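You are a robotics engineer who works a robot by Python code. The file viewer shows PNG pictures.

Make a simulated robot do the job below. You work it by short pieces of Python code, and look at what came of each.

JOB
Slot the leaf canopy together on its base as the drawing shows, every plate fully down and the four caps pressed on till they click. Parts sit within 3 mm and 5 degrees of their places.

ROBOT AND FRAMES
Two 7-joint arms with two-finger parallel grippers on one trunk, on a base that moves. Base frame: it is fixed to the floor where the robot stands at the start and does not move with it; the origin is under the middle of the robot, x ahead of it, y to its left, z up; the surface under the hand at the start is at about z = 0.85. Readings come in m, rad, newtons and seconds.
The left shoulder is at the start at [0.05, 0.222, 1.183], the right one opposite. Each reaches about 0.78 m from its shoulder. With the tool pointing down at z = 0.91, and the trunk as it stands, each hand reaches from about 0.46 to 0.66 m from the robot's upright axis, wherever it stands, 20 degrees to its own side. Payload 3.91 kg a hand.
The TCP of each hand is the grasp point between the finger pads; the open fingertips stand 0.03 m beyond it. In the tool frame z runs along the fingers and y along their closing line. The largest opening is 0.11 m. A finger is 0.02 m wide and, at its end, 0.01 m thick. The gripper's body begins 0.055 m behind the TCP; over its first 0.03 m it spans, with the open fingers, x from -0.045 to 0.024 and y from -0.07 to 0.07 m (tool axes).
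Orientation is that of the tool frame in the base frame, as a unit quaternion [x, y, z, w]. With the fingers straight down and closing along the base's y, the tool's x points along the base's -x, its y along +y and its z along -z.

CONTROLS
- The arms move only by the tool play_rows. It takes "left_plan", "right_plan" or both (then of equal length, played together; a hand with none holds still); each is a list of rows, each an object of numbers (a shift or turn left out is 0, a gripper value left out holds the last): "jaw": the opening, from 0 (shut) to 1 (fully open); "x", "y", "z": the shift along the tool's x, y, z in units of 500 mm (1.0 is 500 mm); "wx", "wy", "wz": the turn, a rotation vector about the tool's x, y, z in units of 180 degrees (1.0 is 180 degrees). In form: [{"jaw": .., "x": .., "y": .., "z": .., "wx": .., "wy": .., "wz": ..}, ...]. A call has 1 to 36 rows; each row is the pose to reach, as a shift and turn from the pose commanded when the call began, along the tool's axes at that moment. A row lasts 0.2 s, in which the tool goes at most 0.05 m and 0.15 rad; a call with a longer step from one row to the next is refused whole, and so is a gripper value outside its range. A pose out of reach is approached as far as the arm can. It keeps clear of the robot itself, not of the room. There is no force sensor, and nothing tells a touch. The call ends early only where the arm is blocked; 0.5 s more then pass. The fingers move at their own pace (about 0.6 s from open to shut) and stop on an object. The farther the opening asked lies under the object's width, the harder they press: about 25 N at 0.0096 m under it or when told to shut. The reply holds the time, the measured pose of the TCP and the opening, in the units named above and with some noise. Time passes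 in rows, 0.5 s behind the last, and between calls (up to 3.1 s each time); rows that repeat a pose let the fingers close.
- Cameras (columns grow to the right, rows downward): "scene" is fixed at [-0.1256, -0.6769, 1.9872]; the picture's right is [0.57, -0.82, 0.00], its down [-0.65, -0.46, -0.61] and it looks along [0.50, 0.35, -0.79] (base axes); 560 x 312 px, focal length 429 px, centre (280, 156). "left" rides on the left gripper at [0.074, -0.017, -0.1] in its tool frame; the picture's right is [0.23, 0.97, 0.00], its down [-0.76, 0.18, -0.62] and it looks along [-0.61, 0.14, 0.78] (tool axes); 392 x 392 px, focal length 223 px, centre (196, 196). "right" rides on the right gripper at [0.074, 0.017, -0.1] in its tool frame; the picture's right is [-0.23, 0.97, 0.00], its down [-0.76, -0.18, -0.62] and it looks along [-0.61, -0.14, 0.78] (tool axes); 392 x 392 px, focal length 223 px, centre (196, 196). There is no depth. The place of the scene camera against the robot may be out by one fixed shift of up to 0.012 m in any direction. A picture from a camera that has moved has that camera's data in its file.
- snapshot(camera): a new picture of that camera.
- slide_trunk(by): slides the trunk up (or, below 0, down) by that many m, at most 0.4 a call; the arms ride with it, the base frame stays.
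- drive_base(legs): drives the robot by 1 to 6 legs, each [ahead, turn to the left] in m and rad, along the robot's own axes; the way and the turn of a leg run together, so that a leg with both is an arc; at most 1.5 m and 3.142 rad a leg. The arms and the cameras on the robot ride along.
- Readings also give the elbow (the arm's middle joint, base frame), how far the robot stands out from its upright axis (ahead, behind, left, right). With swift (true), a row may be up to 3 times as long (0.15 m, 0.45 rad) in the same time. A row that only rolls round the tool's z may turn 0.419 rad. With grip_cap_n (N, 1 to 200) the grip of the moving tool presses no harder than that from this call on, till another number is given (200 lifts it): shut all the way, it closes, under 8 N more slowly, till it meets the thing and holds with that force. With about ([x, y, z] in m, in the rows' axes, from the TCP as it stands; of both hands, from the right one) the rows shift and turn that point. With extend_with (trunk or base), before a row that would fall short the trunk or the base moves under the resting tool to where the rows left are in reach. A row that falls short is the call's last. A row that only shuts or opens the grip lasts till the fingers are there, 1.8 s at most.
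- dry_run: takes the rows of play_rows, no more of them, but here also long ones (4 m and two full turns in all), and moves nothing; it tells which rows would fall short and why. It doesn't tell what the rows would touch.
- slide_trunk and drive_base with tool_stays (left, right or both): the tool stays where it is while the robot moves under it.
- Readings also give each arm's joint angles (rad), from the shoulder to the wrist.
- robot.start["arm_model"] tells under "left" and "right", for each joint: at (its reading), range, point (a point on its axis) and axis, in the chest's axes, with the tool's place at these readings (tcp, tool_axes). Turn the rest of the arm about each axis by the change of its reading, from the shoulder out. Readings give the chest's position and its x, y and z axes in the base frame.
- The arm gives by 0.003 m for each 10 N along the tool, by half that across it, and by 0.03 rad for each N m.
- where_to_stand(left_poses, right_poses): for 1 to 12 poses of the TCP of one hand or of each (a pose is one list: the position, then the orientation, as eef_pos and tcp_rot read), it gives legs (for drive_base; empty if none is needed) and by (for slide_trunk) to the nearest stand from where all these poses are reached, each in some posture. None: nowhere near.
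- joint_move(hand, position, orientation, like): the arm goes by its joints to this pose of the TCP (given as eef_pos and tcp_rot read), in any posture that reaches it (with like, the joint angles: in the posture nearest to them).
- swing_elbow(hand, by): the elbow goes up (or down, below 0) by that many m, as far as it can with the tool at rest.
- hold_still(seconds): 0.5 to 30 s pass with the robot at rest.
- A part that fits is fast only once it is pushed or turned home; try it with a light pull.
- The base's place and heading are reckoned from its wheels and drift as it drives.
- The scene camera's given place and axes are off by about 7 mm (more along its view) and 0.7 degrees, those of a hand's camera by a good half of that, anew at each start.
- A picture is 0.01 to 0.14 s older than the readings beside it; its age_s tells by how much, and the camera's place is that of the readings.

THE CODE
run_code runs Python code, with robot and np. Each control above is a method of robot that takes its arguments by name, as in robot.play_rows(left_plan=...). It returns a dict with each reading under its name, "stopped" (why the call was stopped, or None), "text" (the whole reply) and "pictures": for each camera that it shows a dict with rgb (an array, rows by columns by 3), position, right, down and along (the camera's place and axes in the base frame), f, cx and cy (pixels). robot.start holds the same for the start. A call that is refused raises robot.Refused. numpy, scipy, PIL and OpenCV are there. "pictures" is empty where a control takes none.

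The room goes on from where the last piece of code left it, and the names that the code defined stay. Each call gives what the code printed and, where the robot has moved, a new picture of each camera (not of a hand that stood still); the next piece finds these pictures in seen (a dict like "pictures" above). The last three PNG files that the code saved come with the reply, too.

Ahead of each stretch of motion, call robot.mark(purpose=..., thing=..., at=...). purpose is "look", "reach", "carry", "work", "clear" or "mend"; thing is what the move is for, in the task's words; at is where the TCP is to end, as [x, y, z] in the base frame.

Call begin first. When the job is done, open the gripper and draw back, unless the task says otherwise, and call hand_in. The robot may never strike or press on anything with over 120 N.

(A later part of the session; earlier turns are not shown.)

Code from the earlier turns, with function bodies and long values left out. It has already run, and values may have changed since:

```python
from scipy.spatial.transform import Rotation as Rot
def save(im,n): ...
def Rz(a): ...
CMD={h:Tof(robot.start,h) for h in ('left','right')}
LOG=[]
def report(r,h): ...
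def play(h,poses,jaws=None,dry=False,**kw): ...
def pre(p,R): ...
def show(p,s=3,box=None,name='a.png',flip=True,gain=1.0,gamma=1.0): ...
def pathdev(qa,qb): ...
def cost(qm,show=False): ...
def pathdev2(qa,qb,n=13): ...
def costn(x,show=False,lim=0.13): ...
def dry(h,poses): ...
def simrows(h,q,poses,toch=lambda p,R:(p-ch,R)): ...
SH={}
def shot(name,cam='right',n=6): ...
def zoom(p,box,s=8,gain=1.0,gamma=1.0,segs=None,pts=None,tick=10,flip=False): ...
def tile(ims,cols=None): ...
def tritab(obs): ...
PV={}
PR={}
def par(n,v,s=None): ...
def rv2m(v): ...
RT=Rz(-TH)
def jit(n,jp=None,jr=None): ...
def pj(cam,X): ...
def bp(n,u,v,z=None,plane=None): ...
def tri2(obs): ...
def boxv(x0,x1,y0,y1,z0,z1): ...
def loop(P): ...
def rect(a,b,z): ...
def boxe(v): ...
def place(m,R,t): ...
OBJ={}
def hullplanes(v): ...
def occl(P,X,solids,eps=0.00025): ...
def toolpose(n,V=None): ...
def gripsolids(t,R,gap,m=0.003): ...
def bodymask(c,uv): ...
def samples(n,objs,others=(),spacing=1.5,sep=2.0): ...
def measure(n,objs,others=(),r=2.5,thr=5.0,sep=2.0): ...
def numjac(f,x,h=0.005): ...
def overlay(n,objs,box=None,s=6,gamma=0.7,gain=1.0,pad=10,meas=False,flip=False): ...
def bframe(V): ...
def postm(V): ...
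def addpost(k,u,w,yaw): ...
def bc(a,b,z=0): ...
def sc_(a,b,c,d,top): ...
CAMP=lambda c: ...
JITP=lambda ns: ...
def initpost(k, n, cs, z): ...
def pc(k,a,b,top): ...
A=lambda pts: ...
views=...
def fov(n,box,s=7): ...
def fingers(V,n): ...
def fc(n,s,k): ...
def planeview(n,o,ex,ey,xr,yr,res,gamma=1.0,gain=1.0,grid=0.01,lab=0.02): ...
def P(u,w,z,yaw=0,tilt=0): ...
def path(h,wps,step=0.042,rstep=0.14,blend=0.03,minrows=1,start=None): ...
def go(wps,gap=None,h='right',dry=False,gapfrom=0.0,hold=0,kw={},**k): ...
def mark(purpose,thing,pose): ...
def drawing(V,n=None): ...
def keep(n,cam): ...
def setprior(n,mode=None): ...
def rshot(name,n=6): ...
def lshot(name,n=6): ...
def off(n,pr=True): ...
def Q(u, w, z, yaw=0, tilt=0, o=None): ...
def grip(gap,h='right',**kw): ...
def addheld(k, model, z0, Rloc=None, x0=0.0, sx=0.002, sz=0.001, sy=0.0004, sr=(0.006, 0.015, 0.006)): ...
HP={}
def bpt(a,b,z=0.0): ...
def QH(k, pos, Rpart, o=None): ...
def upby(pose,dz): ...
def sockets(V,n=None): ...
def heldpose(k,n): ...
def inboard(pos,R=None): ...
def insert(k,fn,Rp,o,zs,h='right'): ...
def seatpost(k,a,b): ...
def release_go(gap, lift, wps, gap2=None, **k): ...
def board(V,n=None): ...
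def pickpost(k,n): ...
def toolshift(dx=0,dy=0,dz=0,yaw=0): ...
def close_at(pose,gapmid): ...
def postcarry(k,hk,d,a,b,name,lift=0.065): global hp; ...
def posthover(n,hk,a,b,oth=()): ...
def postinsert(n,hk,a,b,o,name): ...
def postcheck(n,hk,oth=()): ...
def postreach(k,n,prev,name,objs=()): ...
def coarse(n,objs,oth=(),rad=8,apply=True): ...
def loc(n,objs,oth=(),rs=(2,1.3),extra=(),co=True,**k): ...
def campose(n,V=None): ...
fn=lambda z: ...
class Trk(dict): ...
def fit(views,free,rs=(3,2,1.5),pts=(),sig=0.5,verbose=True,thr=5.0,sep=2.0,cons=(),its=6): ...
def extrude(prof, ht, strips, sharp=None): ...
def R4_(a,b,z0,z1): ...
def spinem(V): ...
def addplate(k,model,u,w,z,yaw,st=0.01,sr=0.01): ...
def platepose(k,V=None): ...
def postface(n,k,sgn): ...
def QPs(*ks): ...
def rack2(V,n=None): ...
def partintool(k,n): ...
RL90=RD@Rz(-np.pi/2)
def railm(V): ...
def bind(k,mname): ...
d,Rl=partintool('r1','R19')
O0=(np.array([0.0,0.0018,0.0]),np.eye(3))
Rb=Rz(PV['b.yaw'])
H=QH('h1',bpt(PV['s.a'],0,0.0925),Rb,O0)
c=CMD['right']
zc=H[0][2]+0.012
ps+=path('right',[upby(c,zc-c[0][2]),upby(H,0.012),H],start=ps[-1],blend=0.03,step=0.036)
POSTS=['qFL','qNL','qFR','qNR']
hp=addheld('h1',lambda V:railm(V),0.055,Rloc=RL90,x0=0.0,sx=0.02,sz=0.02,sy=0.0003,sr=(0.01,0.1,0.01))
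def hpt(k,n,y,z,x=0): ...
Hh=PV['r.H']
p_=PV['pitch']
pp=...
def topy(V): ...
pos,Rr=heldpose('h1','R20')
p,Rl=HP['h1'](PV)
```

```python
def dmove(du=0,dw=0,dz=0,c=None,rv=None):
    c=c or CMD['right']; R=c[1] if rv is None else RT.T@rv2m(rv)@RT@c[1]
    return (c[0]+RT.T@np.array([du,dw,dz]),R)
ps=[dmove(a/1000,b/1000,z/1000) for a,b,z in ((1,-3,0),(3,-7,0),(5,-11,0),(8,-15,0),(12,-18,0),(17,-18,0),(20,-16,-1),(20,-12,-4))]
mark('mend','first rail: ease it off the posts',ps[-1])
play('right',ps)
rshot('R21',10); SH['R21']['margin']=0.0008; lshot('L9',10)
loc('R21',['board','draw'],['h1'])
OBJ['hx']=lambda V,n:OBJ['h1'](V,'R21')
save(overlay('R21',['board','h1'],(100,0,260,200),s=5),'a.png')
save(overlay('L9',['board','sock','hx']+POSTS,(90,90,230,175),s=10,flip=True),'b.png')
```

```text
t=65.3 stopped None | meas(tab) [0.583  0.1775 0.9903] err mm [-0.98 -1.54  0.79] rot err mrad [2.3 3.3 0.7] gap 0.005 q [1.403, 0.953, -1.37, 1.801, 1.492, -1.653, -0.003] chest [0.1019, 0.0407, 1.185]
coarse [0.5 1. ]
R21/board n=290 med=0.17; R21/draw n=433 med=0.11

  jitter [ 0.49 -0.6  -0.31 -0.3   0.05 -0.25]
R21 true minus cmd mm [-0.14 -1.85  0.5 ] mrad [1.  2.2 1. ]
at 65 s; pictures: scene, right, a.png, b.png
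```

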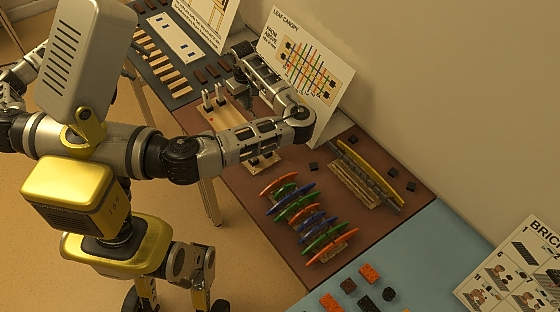

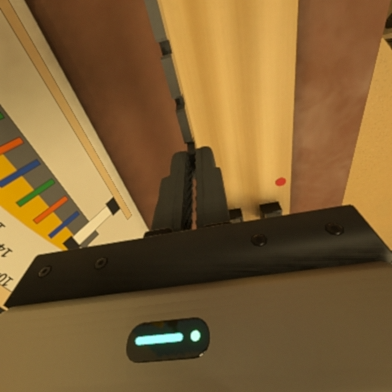

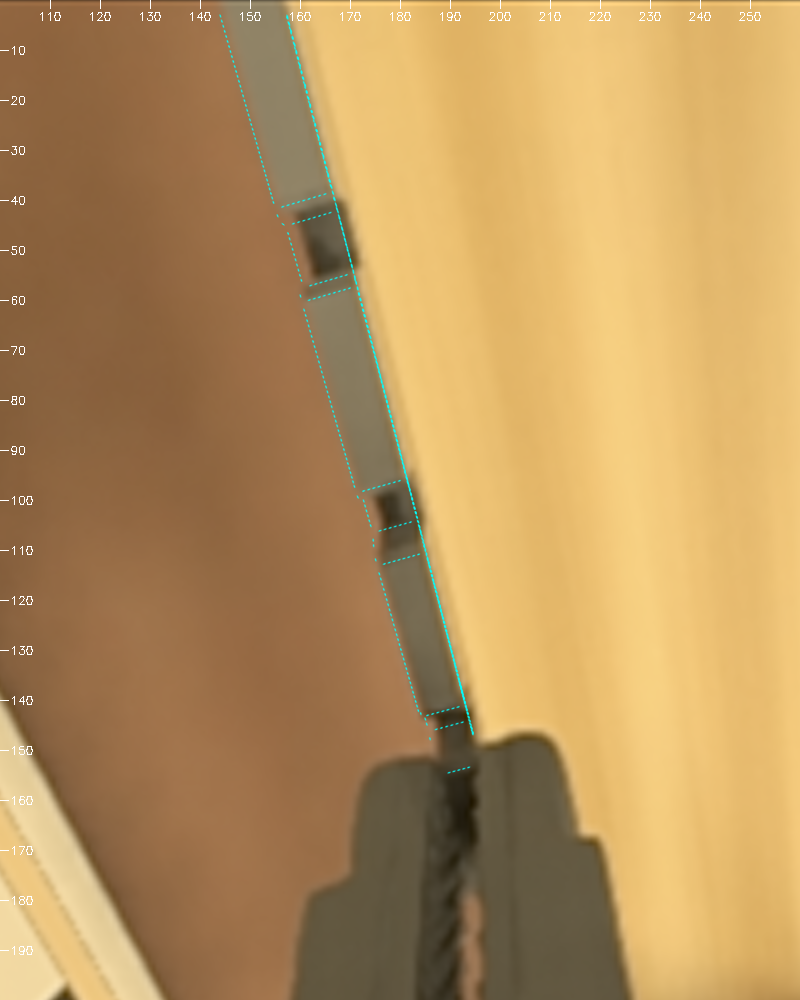

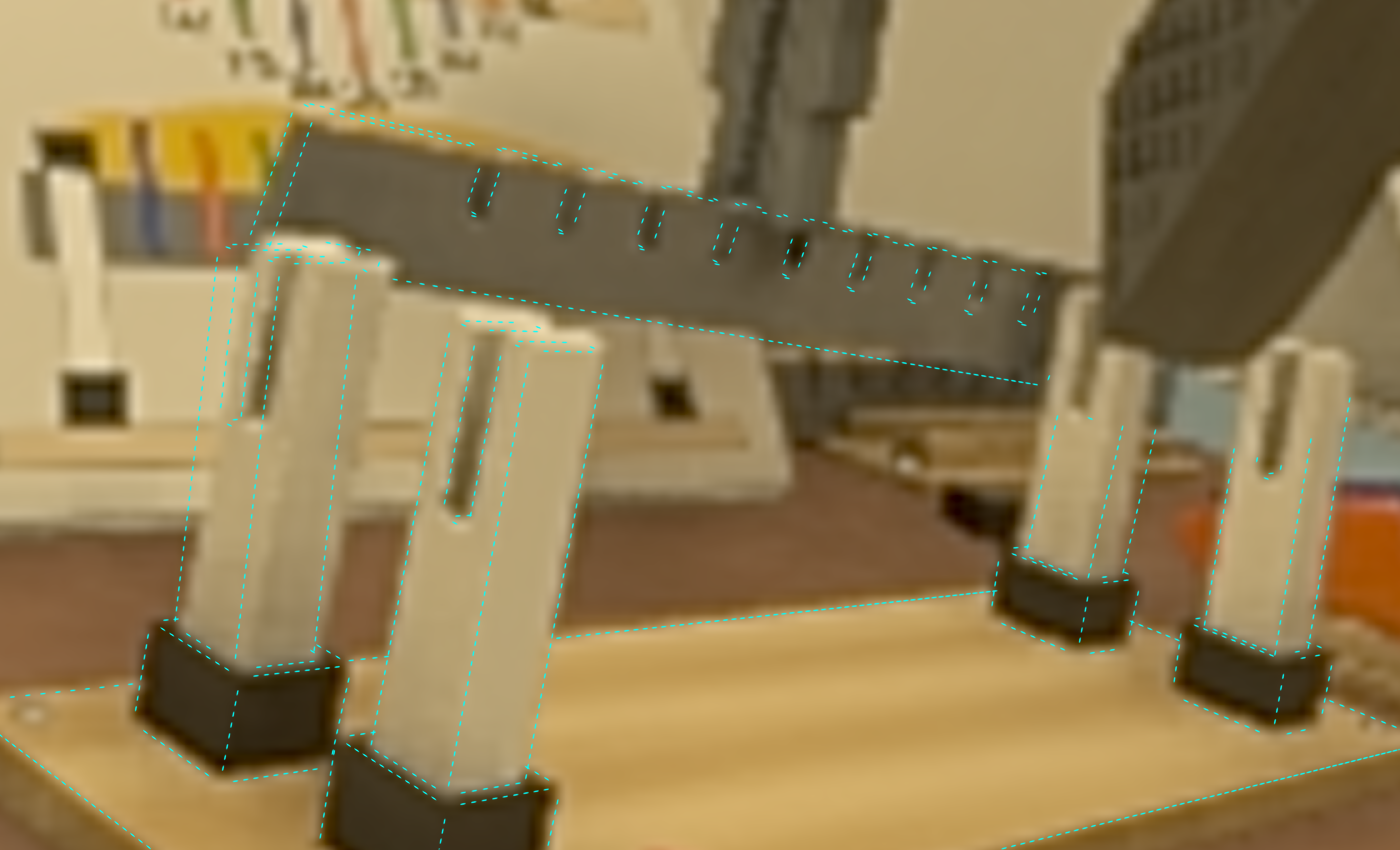

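```python
for k in QPs('qFL','qFR'):
    PV[k]=0
    if '.r' in k: PR[k]=(0,0.01)
views.pop('L8',0);views['R20']=(['board','draw'],['h1']);views.pop('R20')
loc('L9',['board','sock']+POSTS,['hx'],co=False)
PV['h1.rx']=0.06;PV['h1.y']=-0.0018
fit({'R21':(['h1'],[]),'L9':(['hx'],POSTS)},hp,rs=(2,1.3),thr=3,cons=[(topy,[0.0004])])
pos,Rr=heldpose('h1','R21'); print(inboard(pos,Rr))
for y in (-0.164,0,0.164): print(y,inboard(pos+Rr@np.array([0,y,0])),inboard(pos+Rr@np.array([0,y,0.03])))
p,Rl=HP['h1'](PV); print('top edge in tool',[np.round((p+Rl@np.array([0,y,PV['r.H']]))*1000,1) for y in (0,0.02)])
o=off('R21')
save(tile([overlay('R21',['board','h1'],(120,0,240,200),s=4),overlay('L9',['board','sock','hx']+POSTS,(90,90,230,175),s=7,flip=True)]),'a.png')
```

```text
L9/board n=155 med=0.28; L9/sock n=93 med=0.21; L9/qFL n=91 med=0.17; L9/qNL n=99 med=0.22; L9/qFR n=31 med=0.16; L9/qNR n=46 med=0.15

  jitter [-0.09 -0.02 -0.22 -0.17  1.12  0.11]
L9 true minus cmd mm [-0.7  -1.3  -0.35] mrad [-0.9  0.5  0.3]
R21/h1 n=264 med=0.20; L9/hx n=123 med=0.25
h1.x=9.89(0.11), h1.y=-1.41(0.15), h1.z=57.37(0.19), h1.rx=42.51(5.26), h1.ry=-59.23(2.31), h1.rz=-3.08(1.80)
(array([ 47.23, -22.5 ,  71.4 ]), array([ 60.2, -40.3,   4. ]))
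-0.164 [  48.08 -186.2    61.54] [  46.87 -188.01   91.46]
0 [ 47.23 -22.5   71.4 ] [ 46.02 -24.31 101.32]
0.164 [ 46.37 141.2   81.26] [ 45.17 139.39 111.18]
top edge in tool [array([11.6, -0.2, 27.8]), array([-8.3, -0.1, 26.6])]
R21 true minus cmd mm [-0.14 -1.85  0.5 ] mrad [1.  2.2 1. ]
at 65 s; pictures: a.png
```

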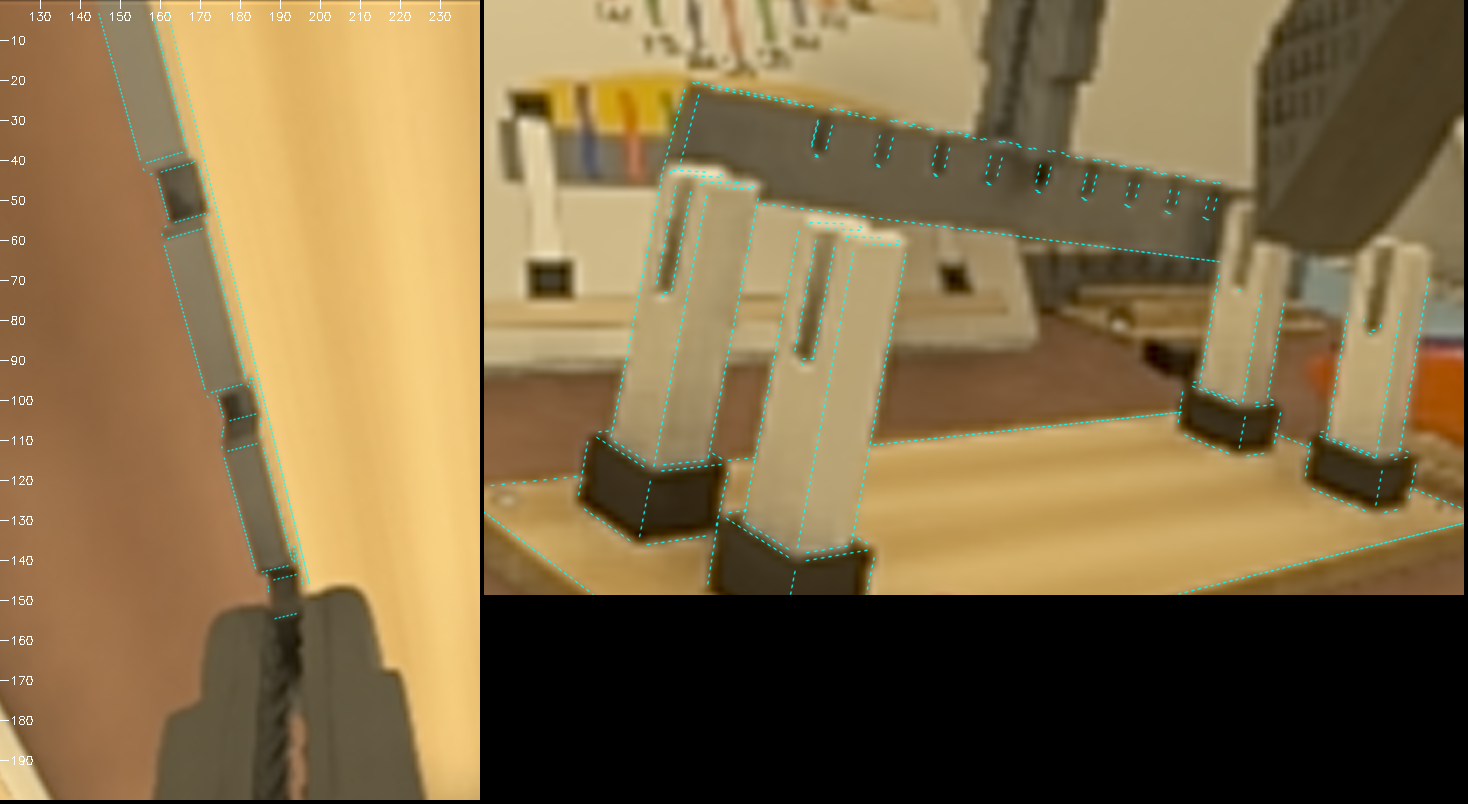

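```python
Rb=Rz(PV['b.yaw']); oo=(o[0],np.eye(3)); Rp=Rb@rv2m([0,-0.015,0])
T1=QH('h1',bpt(0.0475,0,0.012),Rp,oo); T2=QH('h1',bpt(0.0475,0,-0.002),Rp,oo)
ps=path('right',[T1],step=0.016,rstep=0.02)+[QH('h1',bpt(0.0475,0,z),Rp,oo) for z in (0.006,0.002,-0.001,-0.002)]
mark('mend','first rail: stand it on the base to grip it deeper',T2)
play('right',ps)
rshot('R22',10); SH['R22']['margin']=0.0008; lshot('L10',10)
loc('R22',['board','draw'],['h1']); loc('L10',['board','sock']+POSTS,co=False)
OBJ['hx']=lambda V,n:OBJ['h1'](V,'R22')
fit({'R22':(['h1'],[]),'L10':(['hx'],POSTS+['sock'])},hp,rs=(2,1.3),thr=3,cons=[(topy,[0.0004])])
pos,Rr=heldpose('h1','R22'); print(inboard(pos,Rr))
save(tile([overlay('R22',['board','h1'],(120,0,240,200),s=4),overlay('L10',['board','sock','hx']+POSTS,(90,90,230,175),s=7,flip=True)]),'a.png')
```

```text
t=67.5 stopped None | meas(tab) [0.5852 0.2038 0.917 ] err mm [-0.72 -1.15  1.57] rot err mrad [ 2.5 -7.2  2.8] gap 0.0053 q [1.316, 0.815, -1.464, 1.632, 1.412, -1.559, -0.024] chest [0.103, 0.0413, 1.1843]
coarse [ 0.  -0.5]
R22/board n=286 med=0.13; R22/draw n=70 med=0.04

  jitter [-0.04 -0.39  0.47 -0.1  -0.35 -0.3 ]
R22 true minus cmd mm [-0.47 -1.7   2.65] mrad [ 1.6 -8.1  2.8]
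L10/board n=148 med=0.35; L10/sock n=92 med=0.23; L10/qFL n=91 med=0.19; L10/qNL n=100 med=0.16; L10/qFR n=32 med=0.14; L10/qNR n=45 med=0.13

  jitter [-0.14 -0.01 -0.25 -0.01  1.21 -0.03]
L10 true minus cmd mm [-1.03 -1.33 -0.37] mrad [-1.  -0.3  0.4]
R22/h1 n=266 med=0.13; L10/hx n=54 med=0.19
h1.x=10.06(0.15), h1.y=-2.24(0.17), h1.z=56.76(0.32), h1.rx=63.43(5.35), h1.ry=-53.05(3.65), h1.rz=0.20(1.75)
(array([48.51,  0.11,  0.73]), array([ -4.5, -44.1,   0.1]))
at 68 s; pictures: scene, right, a.png
```

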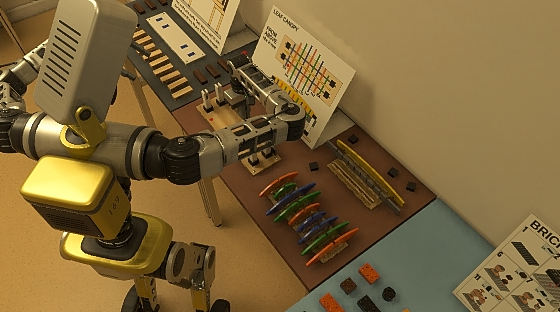

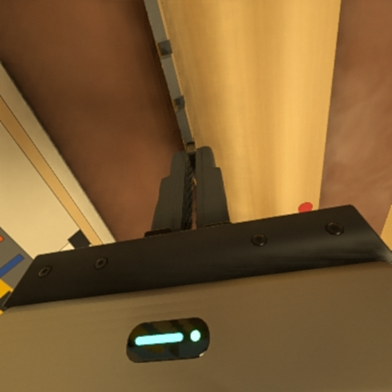

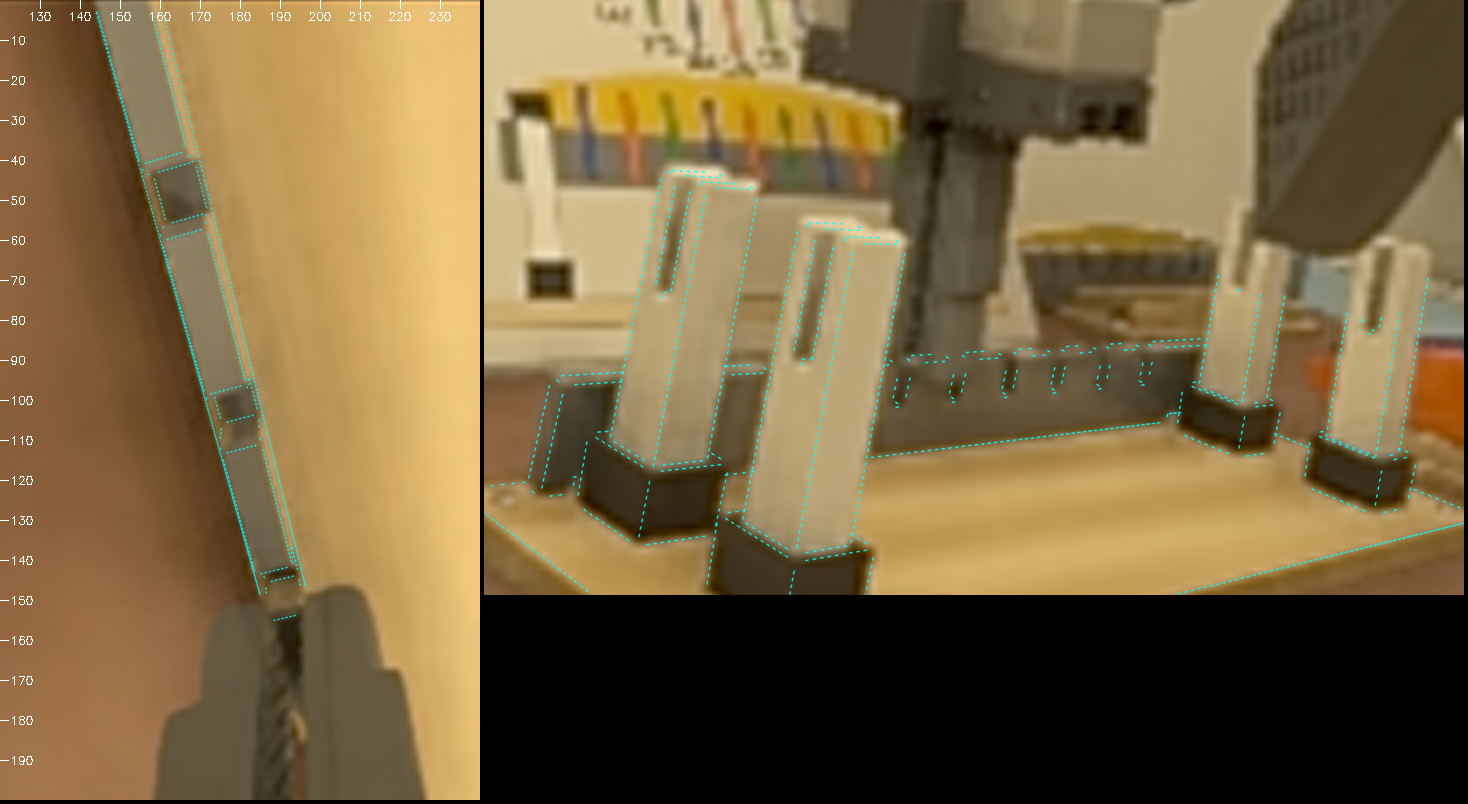

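```python
def shut(h='right',expect=None):
    r=play(h,[CMD[h]],[0.0])
    if expect is not None and abs(r[h+'_finger_gap']-expect)>0.0025: raise RuntimeError('gap %.4f'%r[h+'_finger_gap'])
    return r
r=grip(0.012)
assert r['right_finger_gap']>0.009
O0=(np.array([0.0005,0.0017,0.0]),np.eye(3))
tp=bpt(0.0485,0,0.038)
G=Q(tp[0],tp[1],tp[2],PV['b.yaw']+np.pi/2,o=O0)
mark('mend','first rail: grip it deeper',G)
go([G],step=0.007,rstep=0.02)
r=shut(expect=0.005)
rshot('R23',10); SH['R23']['margin']=0.0008
hp=addheld('h1',lambda V:railm(V),0.038,Rloc=RL90,x0=0,sx=0.002,sz=0.002,sy=0.0003,sr=(0.005,0.008,0.004))
loc('R23',['board','draw'],['h1'])
fit({'R23':(['h1'],[])},hp,rs=(3,2,1.3),thr=3)
print(inboard(*heldpose('h1','R23')))
save(overlay('R23',['board','h1'],(100,0,260,230),s=5),'a.png')
```

```text
t=68.3 stopped None | meas(tab) [0.5855 0.2029 0.9154] err mm [-0.43 -2.   -0.03] rot err mrad [-4.  -2.5  3.9] gap 0.0121 q [1.312, 0.812, -1.466, 1.627, 1.414, -1.562, -0.026] chest [0.1032, 0.0412, 1.1842]
t=69.6 stopped None | meas(tab) [0.5889 0.191  0.8994] err mm [ 1.86 -0.55  0.17] rot err mrad [-4.  -2.1 -0.9] gap 0.0121 q [1.264, 0.883, -1.466, 1.695, 1.36, -1.464, -0.026] chest [0.1032, 0.0412, 1.1842]
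t=70.2 stopped None | meas(tab) [0.5891 0.1908 0.8993] err mm [ 2.11 -0.67  0.07] rot err mrad [-4.  -2.1 -0.9] gap 0.0056 q [1.264, 0.883, -1.466, 1.693, 1.36, -1.466, -0.026] chest [0.1032, 0.0412, 1.1842]
coarse [-1.  -0.5]
R23/board n=329 med=0.10

  jitter [-0.65  0.    0.39 -0.01  0.36 -0.03]
R23 true minus cmd mm [ 1.05 -0.63 -0.14] mrad [-3.2 -1.1 -0.2]
R23/h1 n=309 med=0.13
h1.x=-0.08(0.20), h1.y=-0.25(0.13), h1.z=37.69(0.34), h1.rx=-2.11(3.36), h1.ry=-0.91(6.55), h1.rz=-0.17(1.76)
(array([50.33,  1.04,  0.17]), array([-2.2,  1. , -0. ]))
at 70 s; pictures: scene, right, a.png
```

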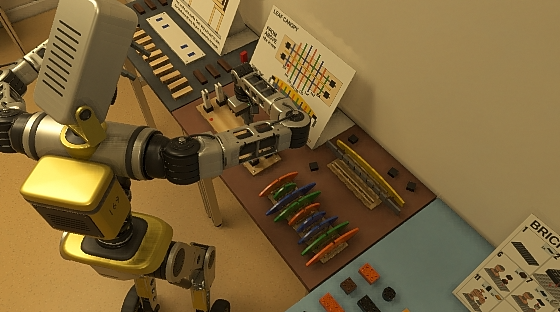

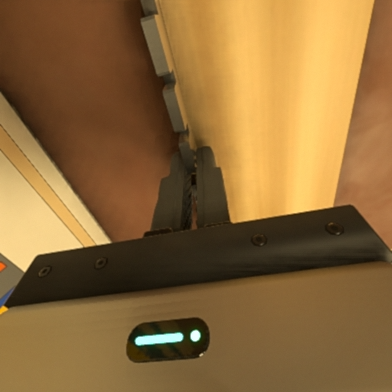

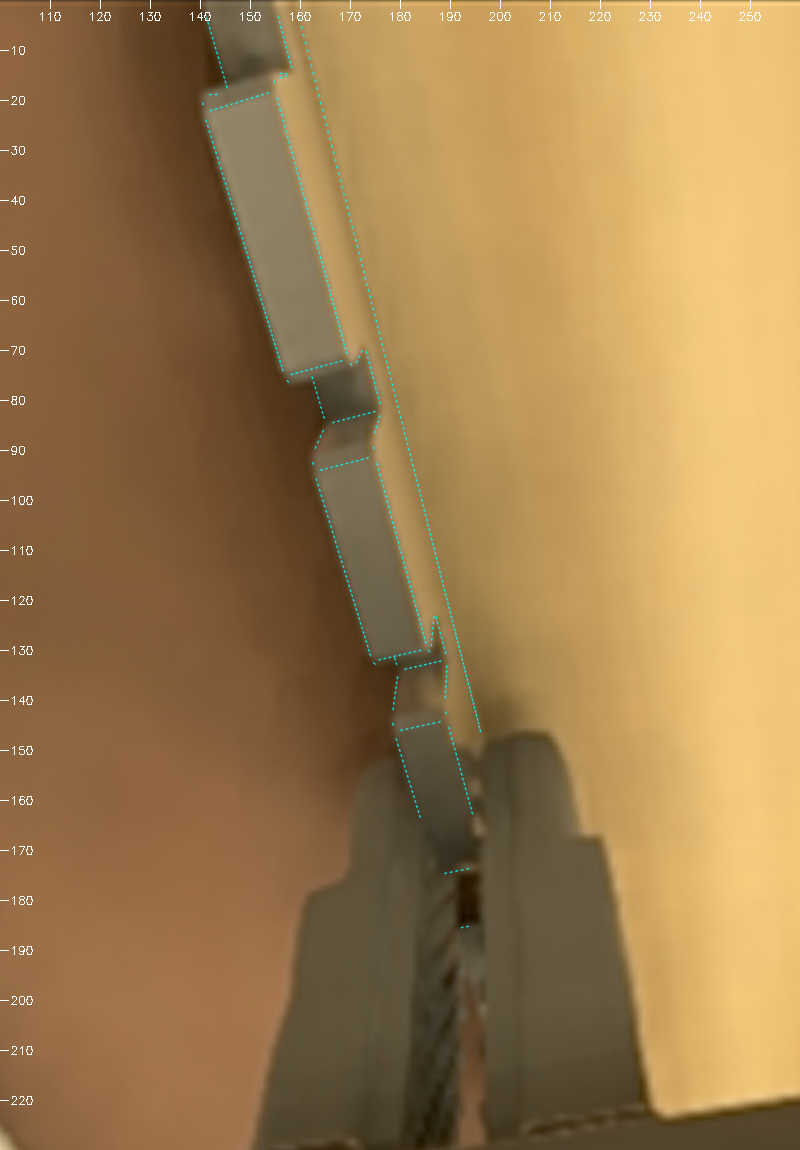

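```python
O0=(np.array([0.0,0.0015,0.0]),np.eye(3))
H=QH('h1',bpt(PV['s.a'],0,0.092),Rb,O0)
mark('carry','first rail to the far posts',upby(H,-0.039))
c=CMD['right']
go([upby(c,0.101),upby(H,0.009),H],step=0.03,blend=0.009)
def railhover(n,ln,hk,a):
    rshot(n,10); SH[n]['margin']=0.0008; lshot(ln,10)
    o=loc(n,['board','sock','draw',hk],POSTS,extra=hp,thr=3)
    OBJ['hx']=lambda V,m:OBJ[hk](V,n)
    loc(ln,['board','sock']+POSTS,['hx'],co=False)
    pos,Rr=heldpose(hk,n); print(inboard(pos,Rr))
    for y in (-PV['s.b'],PV['s.b']): print('  notch roof',inboard(pos+Rr@np.array([0,y,0.005])))
    save(tile([overlay(n,['board','sock','draw',hk]+POSTS,(0,0,300,240),s=3),overlay(ln,['board','sock','hx']+POSTS,(90,90,230,175),s=9,flip=True)],1),'a.png')
    return o
o=railhover('R24','L11','h1',1)
```

```text
t=71.9 stopped None | meas(tab) [0.5628 0.1899 0.9911] err mm [-0.9  -1.57  0.18] rot err mrad [-1.4 -1.1 -0.8] gap 0.0056 q [1.414, 0.911, -1.386, 1.84, 1.494, -1.658, 0.077] chest [0.1027, 0.0413, 1.1861]
coarse [0.5 1. ]
R24/board n=328 med=0.12; R24/sock n=15 med=0.12; R24/draw n=311 med=0.11; R24/h1 n=328 med=0.27
h1.x=-0.15(0.24), h1.y=-0.16(0.17), h1.z=38.03(0.36), h1.rx=-1.60(3.66), h1.ry=-4.94(6.61), h1.rz=-0.66(1.92)
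  jitter [ 0.03 -0.93  0.1  -0.61  0.42  0.16]
R24 true minus cmd mm [-0.71 -2.13  0.4 ] mrad [-2.8  0.7  0.5]
L11/board n=155 med=0.26; L11/sock n=93 med=0.19; L11/qFL n=90 med=0.15; L11/qNL n=98 med=0.20; L11/qFR n=32 med=0.16; L11/qNR n=46 med=0.14

  jitter [-0.05 -0.07 -0.16 -0.08  1.07  0.01]
L11 true minus cmd mm [-0.66 -1.52 -0.42] mrad [-0.9  0.4  0.1]
(array([25.16, -0.68, 92.06]), array([1.2, 0.2, 1. ]))
  notch roof [  25.3  -144.6    96.89]
  notch roof [ 25.02 143.23  97.23]
at 72 s; pictures: scene, right, a.png
```

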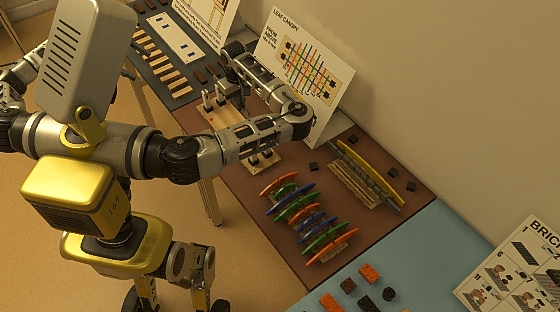

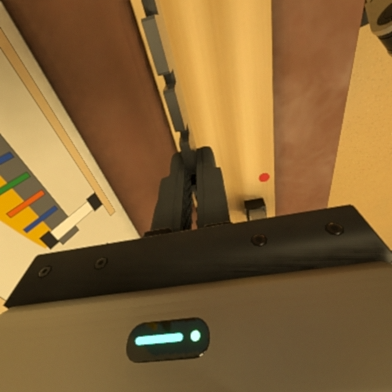

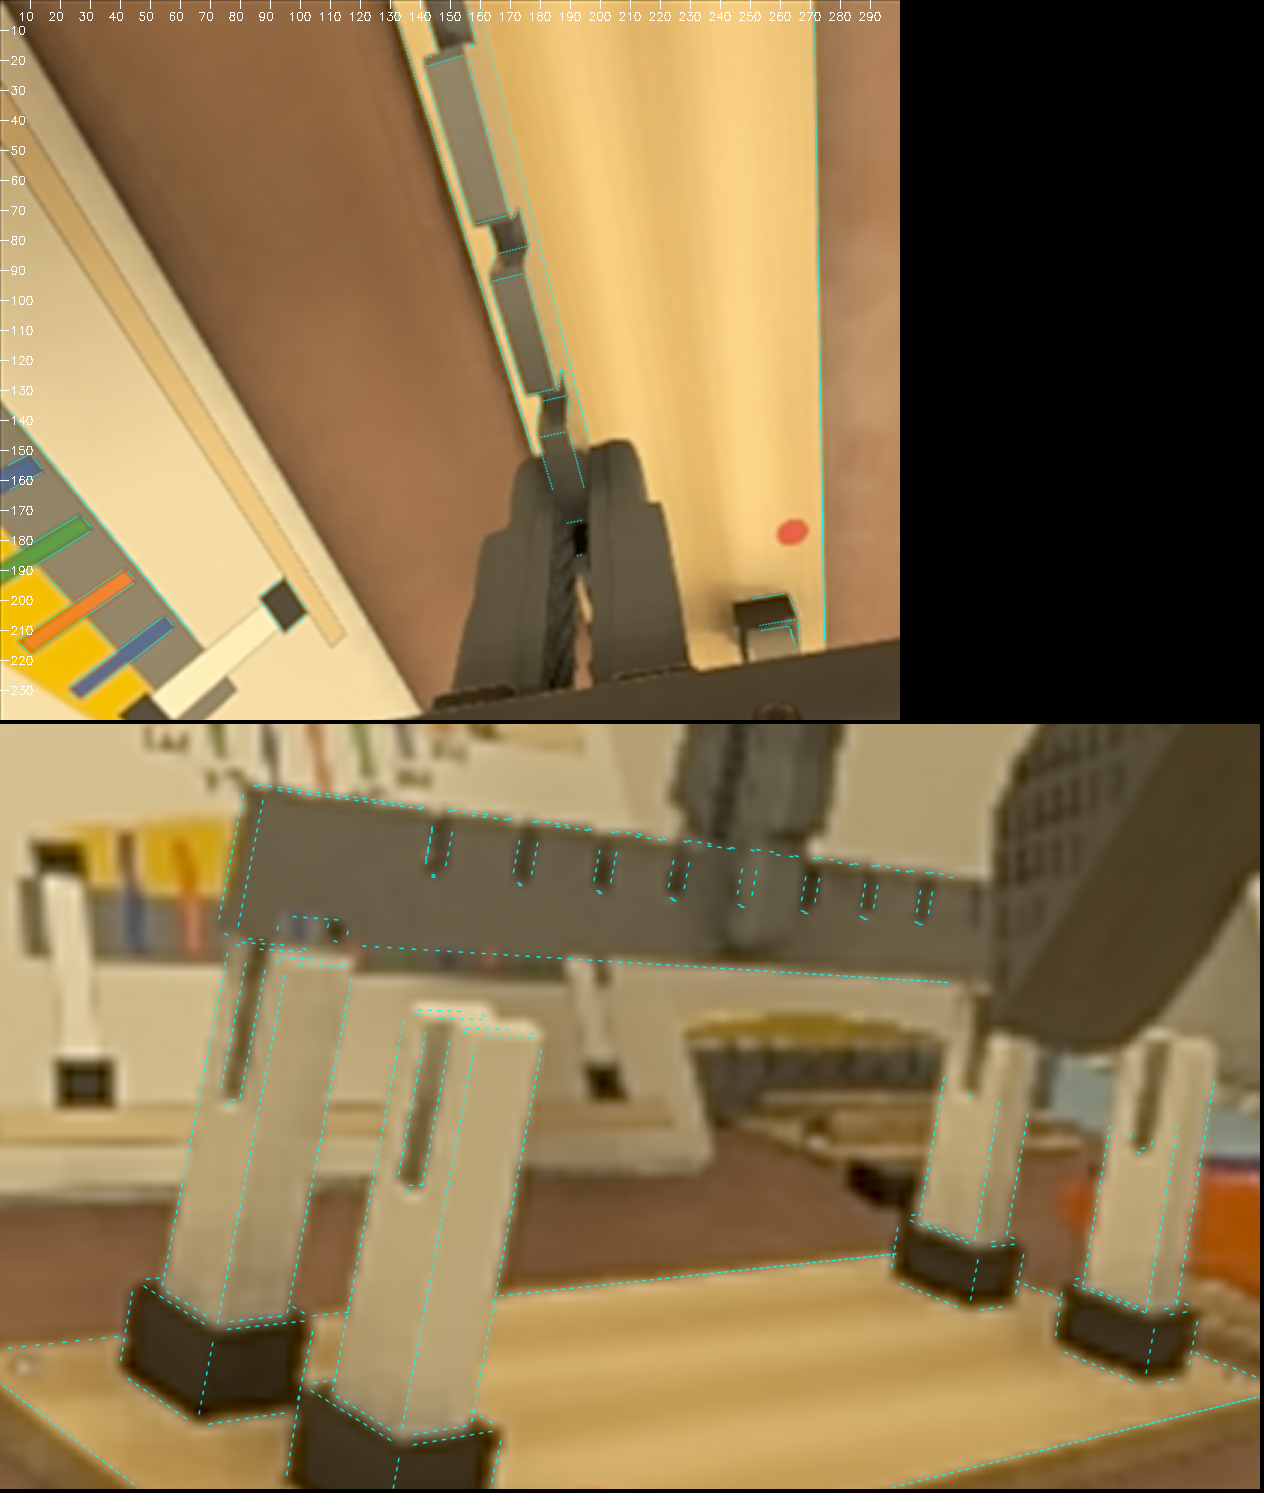

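```python
for k in ('rx','ry','rz'): PV['h1.'+k]*=0.5
fn=lambda z:bpt(PV['s.a'],0,z)
mark('work','first rail into the far posts',QH('h1',fn(0.053),Rb,o))
insert('h1',fn,Rb,o,[0.089,0.086,0.084,0.082,0.080])
o2=railhover('R25','L12','h1',1)
```

```text
t=73.4 stopped None | meas(tab) [0.5649 0.1903 0.9796] err mm [ 0.43 -1.74  0.74] rot err mrad [-4.3 -0.6 -0.1] gap 0.0056 q [1.391, 0.909, -1.395, 1.831, 1.471, -1.634, 0.07] chest [0.1027, 0.0413, 1.1861]
coarse [0.  0.5]
R25/board n=331 med=0.14; R25/sock n=22 med=0.11; R25/draw n=289 med=0.10; R25/h1 n=328 med=0.27
h1.x=-0.15(0.24), h1.y=-0.12(0.18), h1.z=38.00(0.36), h1.rx=-1.18(3.68), h1.ry=-3.42(6.62), h1.rz=-0.84(1.92)
  jitter [-0.19 -0.31 -0.22 -0.41  0.45  0.33]
R25 true minus cmd mm [ 0.28 -2.24  0.11] mrad [-5.6  0.4  0.5]
L12/board n=155 med=0.26; L12/sock n=93 med=0.17; L12/qFL n=83 med=0.19; L12/qNL n=101 med=0.17; L12/qFR n=32 med=0.18; L12/qNR n=45 med=0.14

  jitter [ 0.08 -0.31 -0.26 -0.01  0.9  -0.09]
L12 true minus cmd mm [-0.55 -1.69 -0.52] mrad [-0.8  0.3  0.1]
(array([26.95, -0.2 , 79.74]), array([-1.8, -0. ,  0.5]))
  notch roof [  27.02 -144.11   85.  ]
  notch roof [ 26.88 143.72  84.49]
at 73 s; pictures: scene, right, a.png
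```

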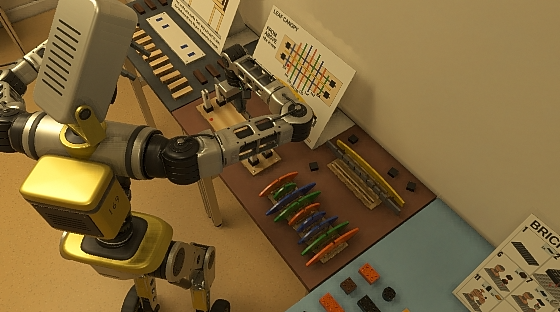

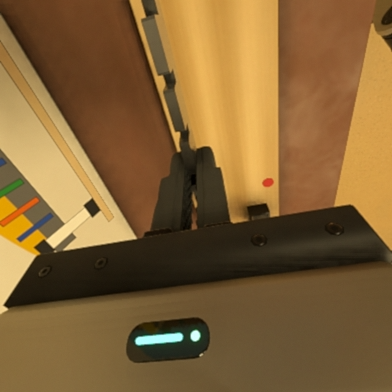

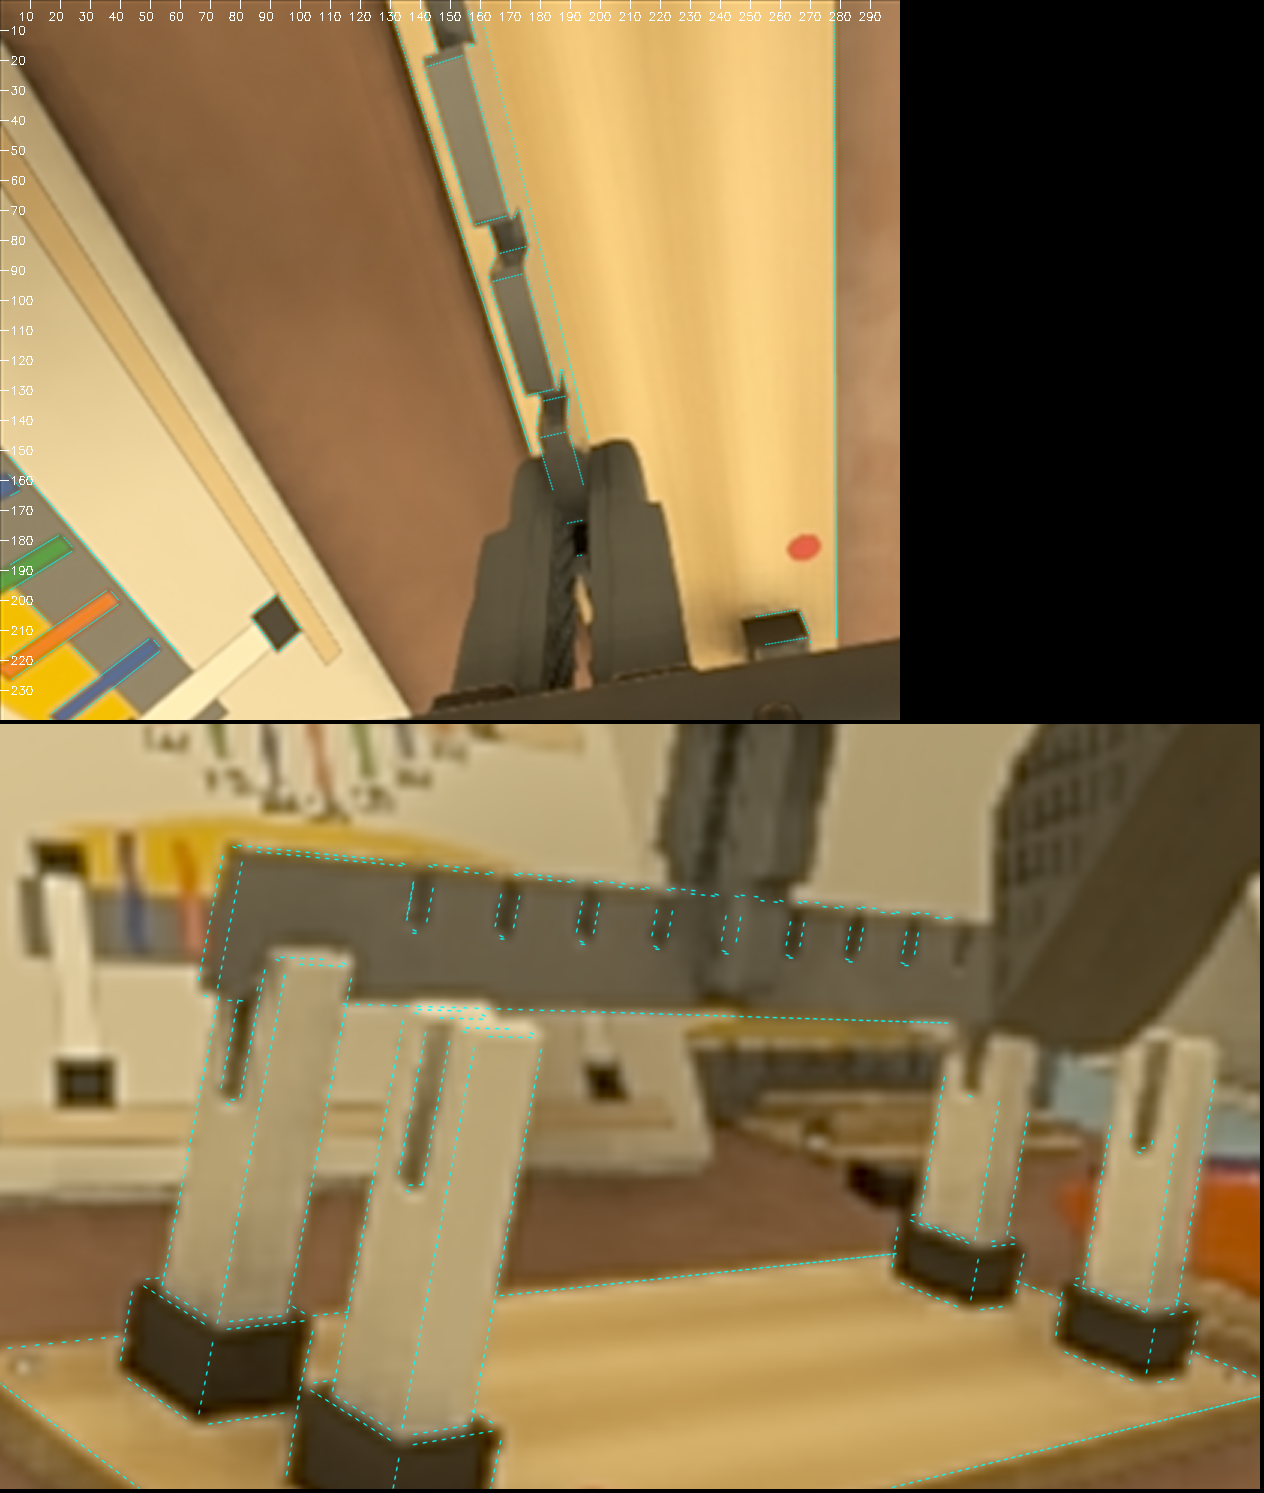

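```python
oo=((o[0]+2*o2[0])/3,o[1])
insert('h1',fn,Rb,oo,[0.075,0.069,0.063,0.058,0.055,0.052,0.050])
o2=railhover('R26','L13','h1',1)
```

```text
t=75.1 stopped None | meas(tab) [0.5638 0.1906 0.9517] err mm [-0.08 -1.61  2.68] rot err mrad [-4.5 -1.8  0.4] gap 0.0056 q [1.337, 0.906, -1.415, 1.82, 1.422, -1.581, 0.066] chest [0.1022, 0.0413, 1.1863]
coarse [0. 1.]
R26/board n=345 med=0.12; R26/draw n=196 med=0.08; R26/h1 n=324 med=0.26
h1.x=-0.15(0.25), h1.y=-0.15(0.17), h1.z=38.05(0.36), h1.rx=-1.71(3.68), h1.ry=-4.25(6.71), h1.rz=-0.66(1.87)
  jitter [ 0.09 -0.59 -0.12 -0.42  0.69 -0.17]
R26 true minus cmd mm [ 0.22 -2.06  3.19] mrad [-3.8 -0.8  1.1]
L13/board n=154 med=0.29; L13/sock n=93 med=0.20; L13/qFL n=70 med=0.18; L13/qNL n=99 med=0.15; L13/qFR n=27 med=0.12; L13/qNR n=45 med=0.13

  jitter [-0.07 -0.29 -0.32  0.2   1.02  0.  ]
L13 true minus cmd mm [-1.01 -1.78 -0.3 ] mrad [-0.6 -0.7  0.4]
(array([26.33,  0.1 , 52.93]), array([-0.1, -1. ,  0.5]))
  notch roof [  26.39 -143.81   57.95]
  notch roof [ 26.26 144.02  57.91]
at 75 s; pictures: scene, right, a.png
```

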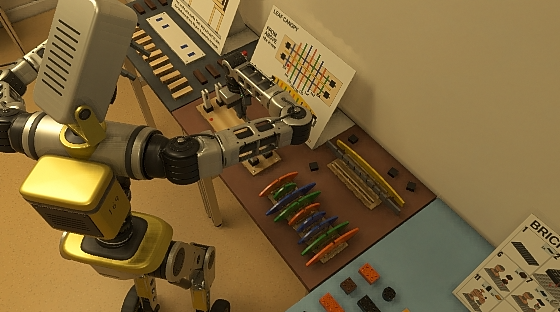

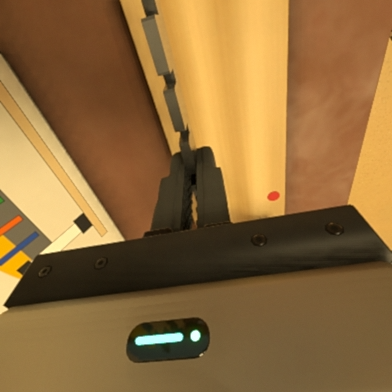

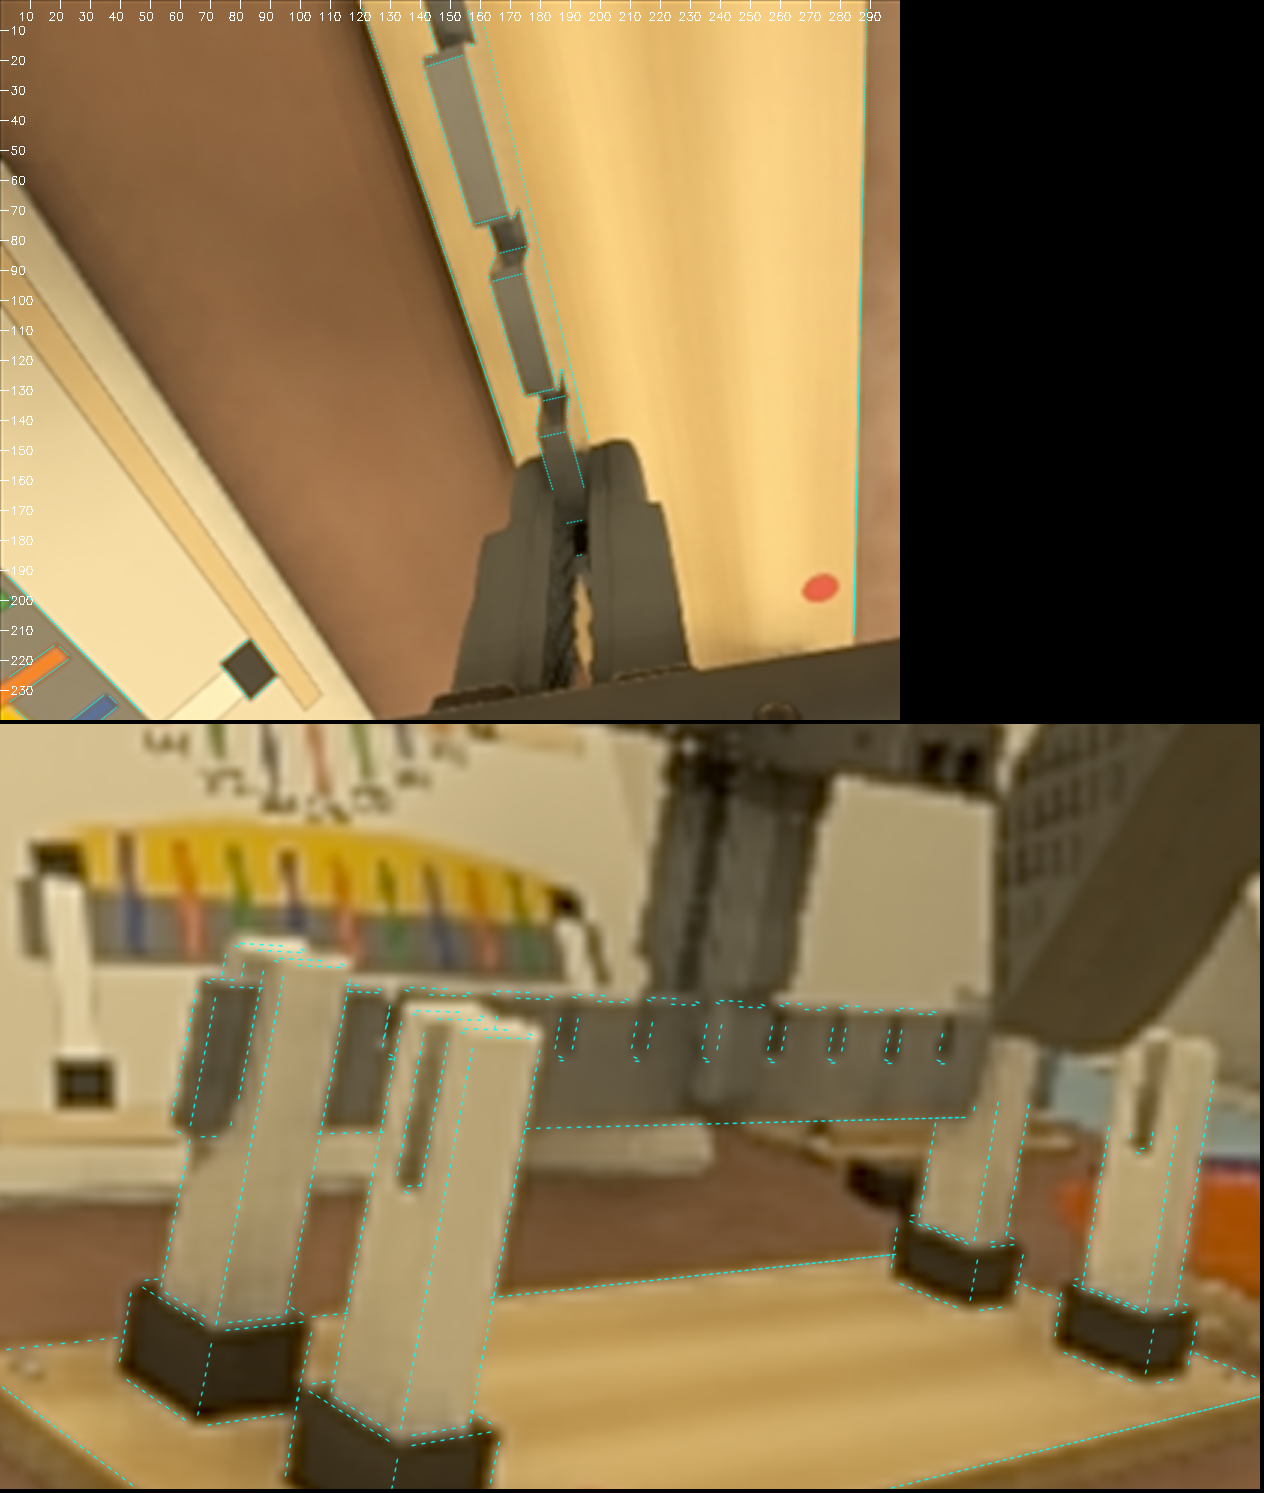

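```python
def seatplate(k,mname,a,b,z,yaw=0.0):
    par(k+'.a',a,0.001);par(k+'.b',b,0.001);par(k+'.z',z,0.001);par(k+'.rx',0,0.004 if mname!='ribm' else 0.01);par(k+'.ry',0,0.015);par(k+'.rz',0,0.004)
    def pose(V):
        R,t=bframe(V); return t+R@np.array([V[k+'.a'],V[k+'.b'],V[k+'.z']]),R@rv2m([0,0,yaw])@rv2m([V[k+'.rx'],V[k+'.ry'],V[k+'.rz']])
    def f(V,n=None):
        t,R=pose(V); return place((globals()[mname] if isinstance(mname,str) else mname)(V),R,t)
    OBJ[k]=f; SEAT[k]=pose; return QPs(k)
SEAT={}
seatplate('rF','railm',PV['s.a'],0,0.053); seatplate('rN','railm',-PV['s.a'],0,0.053)
def release(gap,thing,up=0.05):
    mark('clear',thing,upby(CMD['right'],up)); r=grip(gap)
    if r['right_finger_gap']<gap-0.003: raise RuntimeError('not open')
    return r
release(0.02,'first rail')
O1_=(np.array([-0.001,0.0017,0.0]),np.eye(3))
G=Q(PV['r2.u'],PV['r2.w'],0.8962,PV['r2.yaw']+np.pi/2,o=O1_)
mark('reach','second rail',G)
go([upby(CMD['right'],0.05),upby(G,0.09),G],blend=0.03,step=0.038)
rshot('R27',10)
loc('R27',['r2','sp'],['rack2'],thr=3)
d,Rl=partintool('r2','R27'); print(d*1000,Rot.from_matrix(Rl@RL90.T).as_rotvec()*1000)
save(overlay('R27',['r2','sp','rack2'],(0,0,392,250),s=3),'a.png')
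```

```text
t=75.7 stopped None | meas(tab) [0.564  0.1911 0.9485] err mm [ 0.17 -1.11 -0.52] rot err mrad [-4.5 -1.8  0.4] gap 0.0205 q [1.332, 0.904, -1.419, 1.82, 1.417, -1.576, 0.066] chest [0.1026, 0.0413, 1.186]
t=79.5 stopped None | meas(tab) [ 0.7447 -0.2018  0.8952] err mm [-0.13 -2.29 -1.  ] rot err mrad [ 0.5 -2.8  0.7] gap 0.0205 q [1.084, 1.569, -1.449, 1.194, 1.709, -1.23, -1.237] chest [0.1027, 0.0413, 1.1866]
coarse [1. 1.]
R27/r2 n=288 med=0.14; R27/sp n=252 med=0.05

  jitter [ 0.26 -0.4  -0.49 -0.34 -0.87  0.2 ]
R27 true minus cmd mm [ 0.03 -2.48 -1.27] mrad [-1.5 -2.6  0.8]
[-0.8436 -0.8579 39.7   ] [11.285  -1.648   0.7778]
at 80 s; pictures: scene, right, a.png
```

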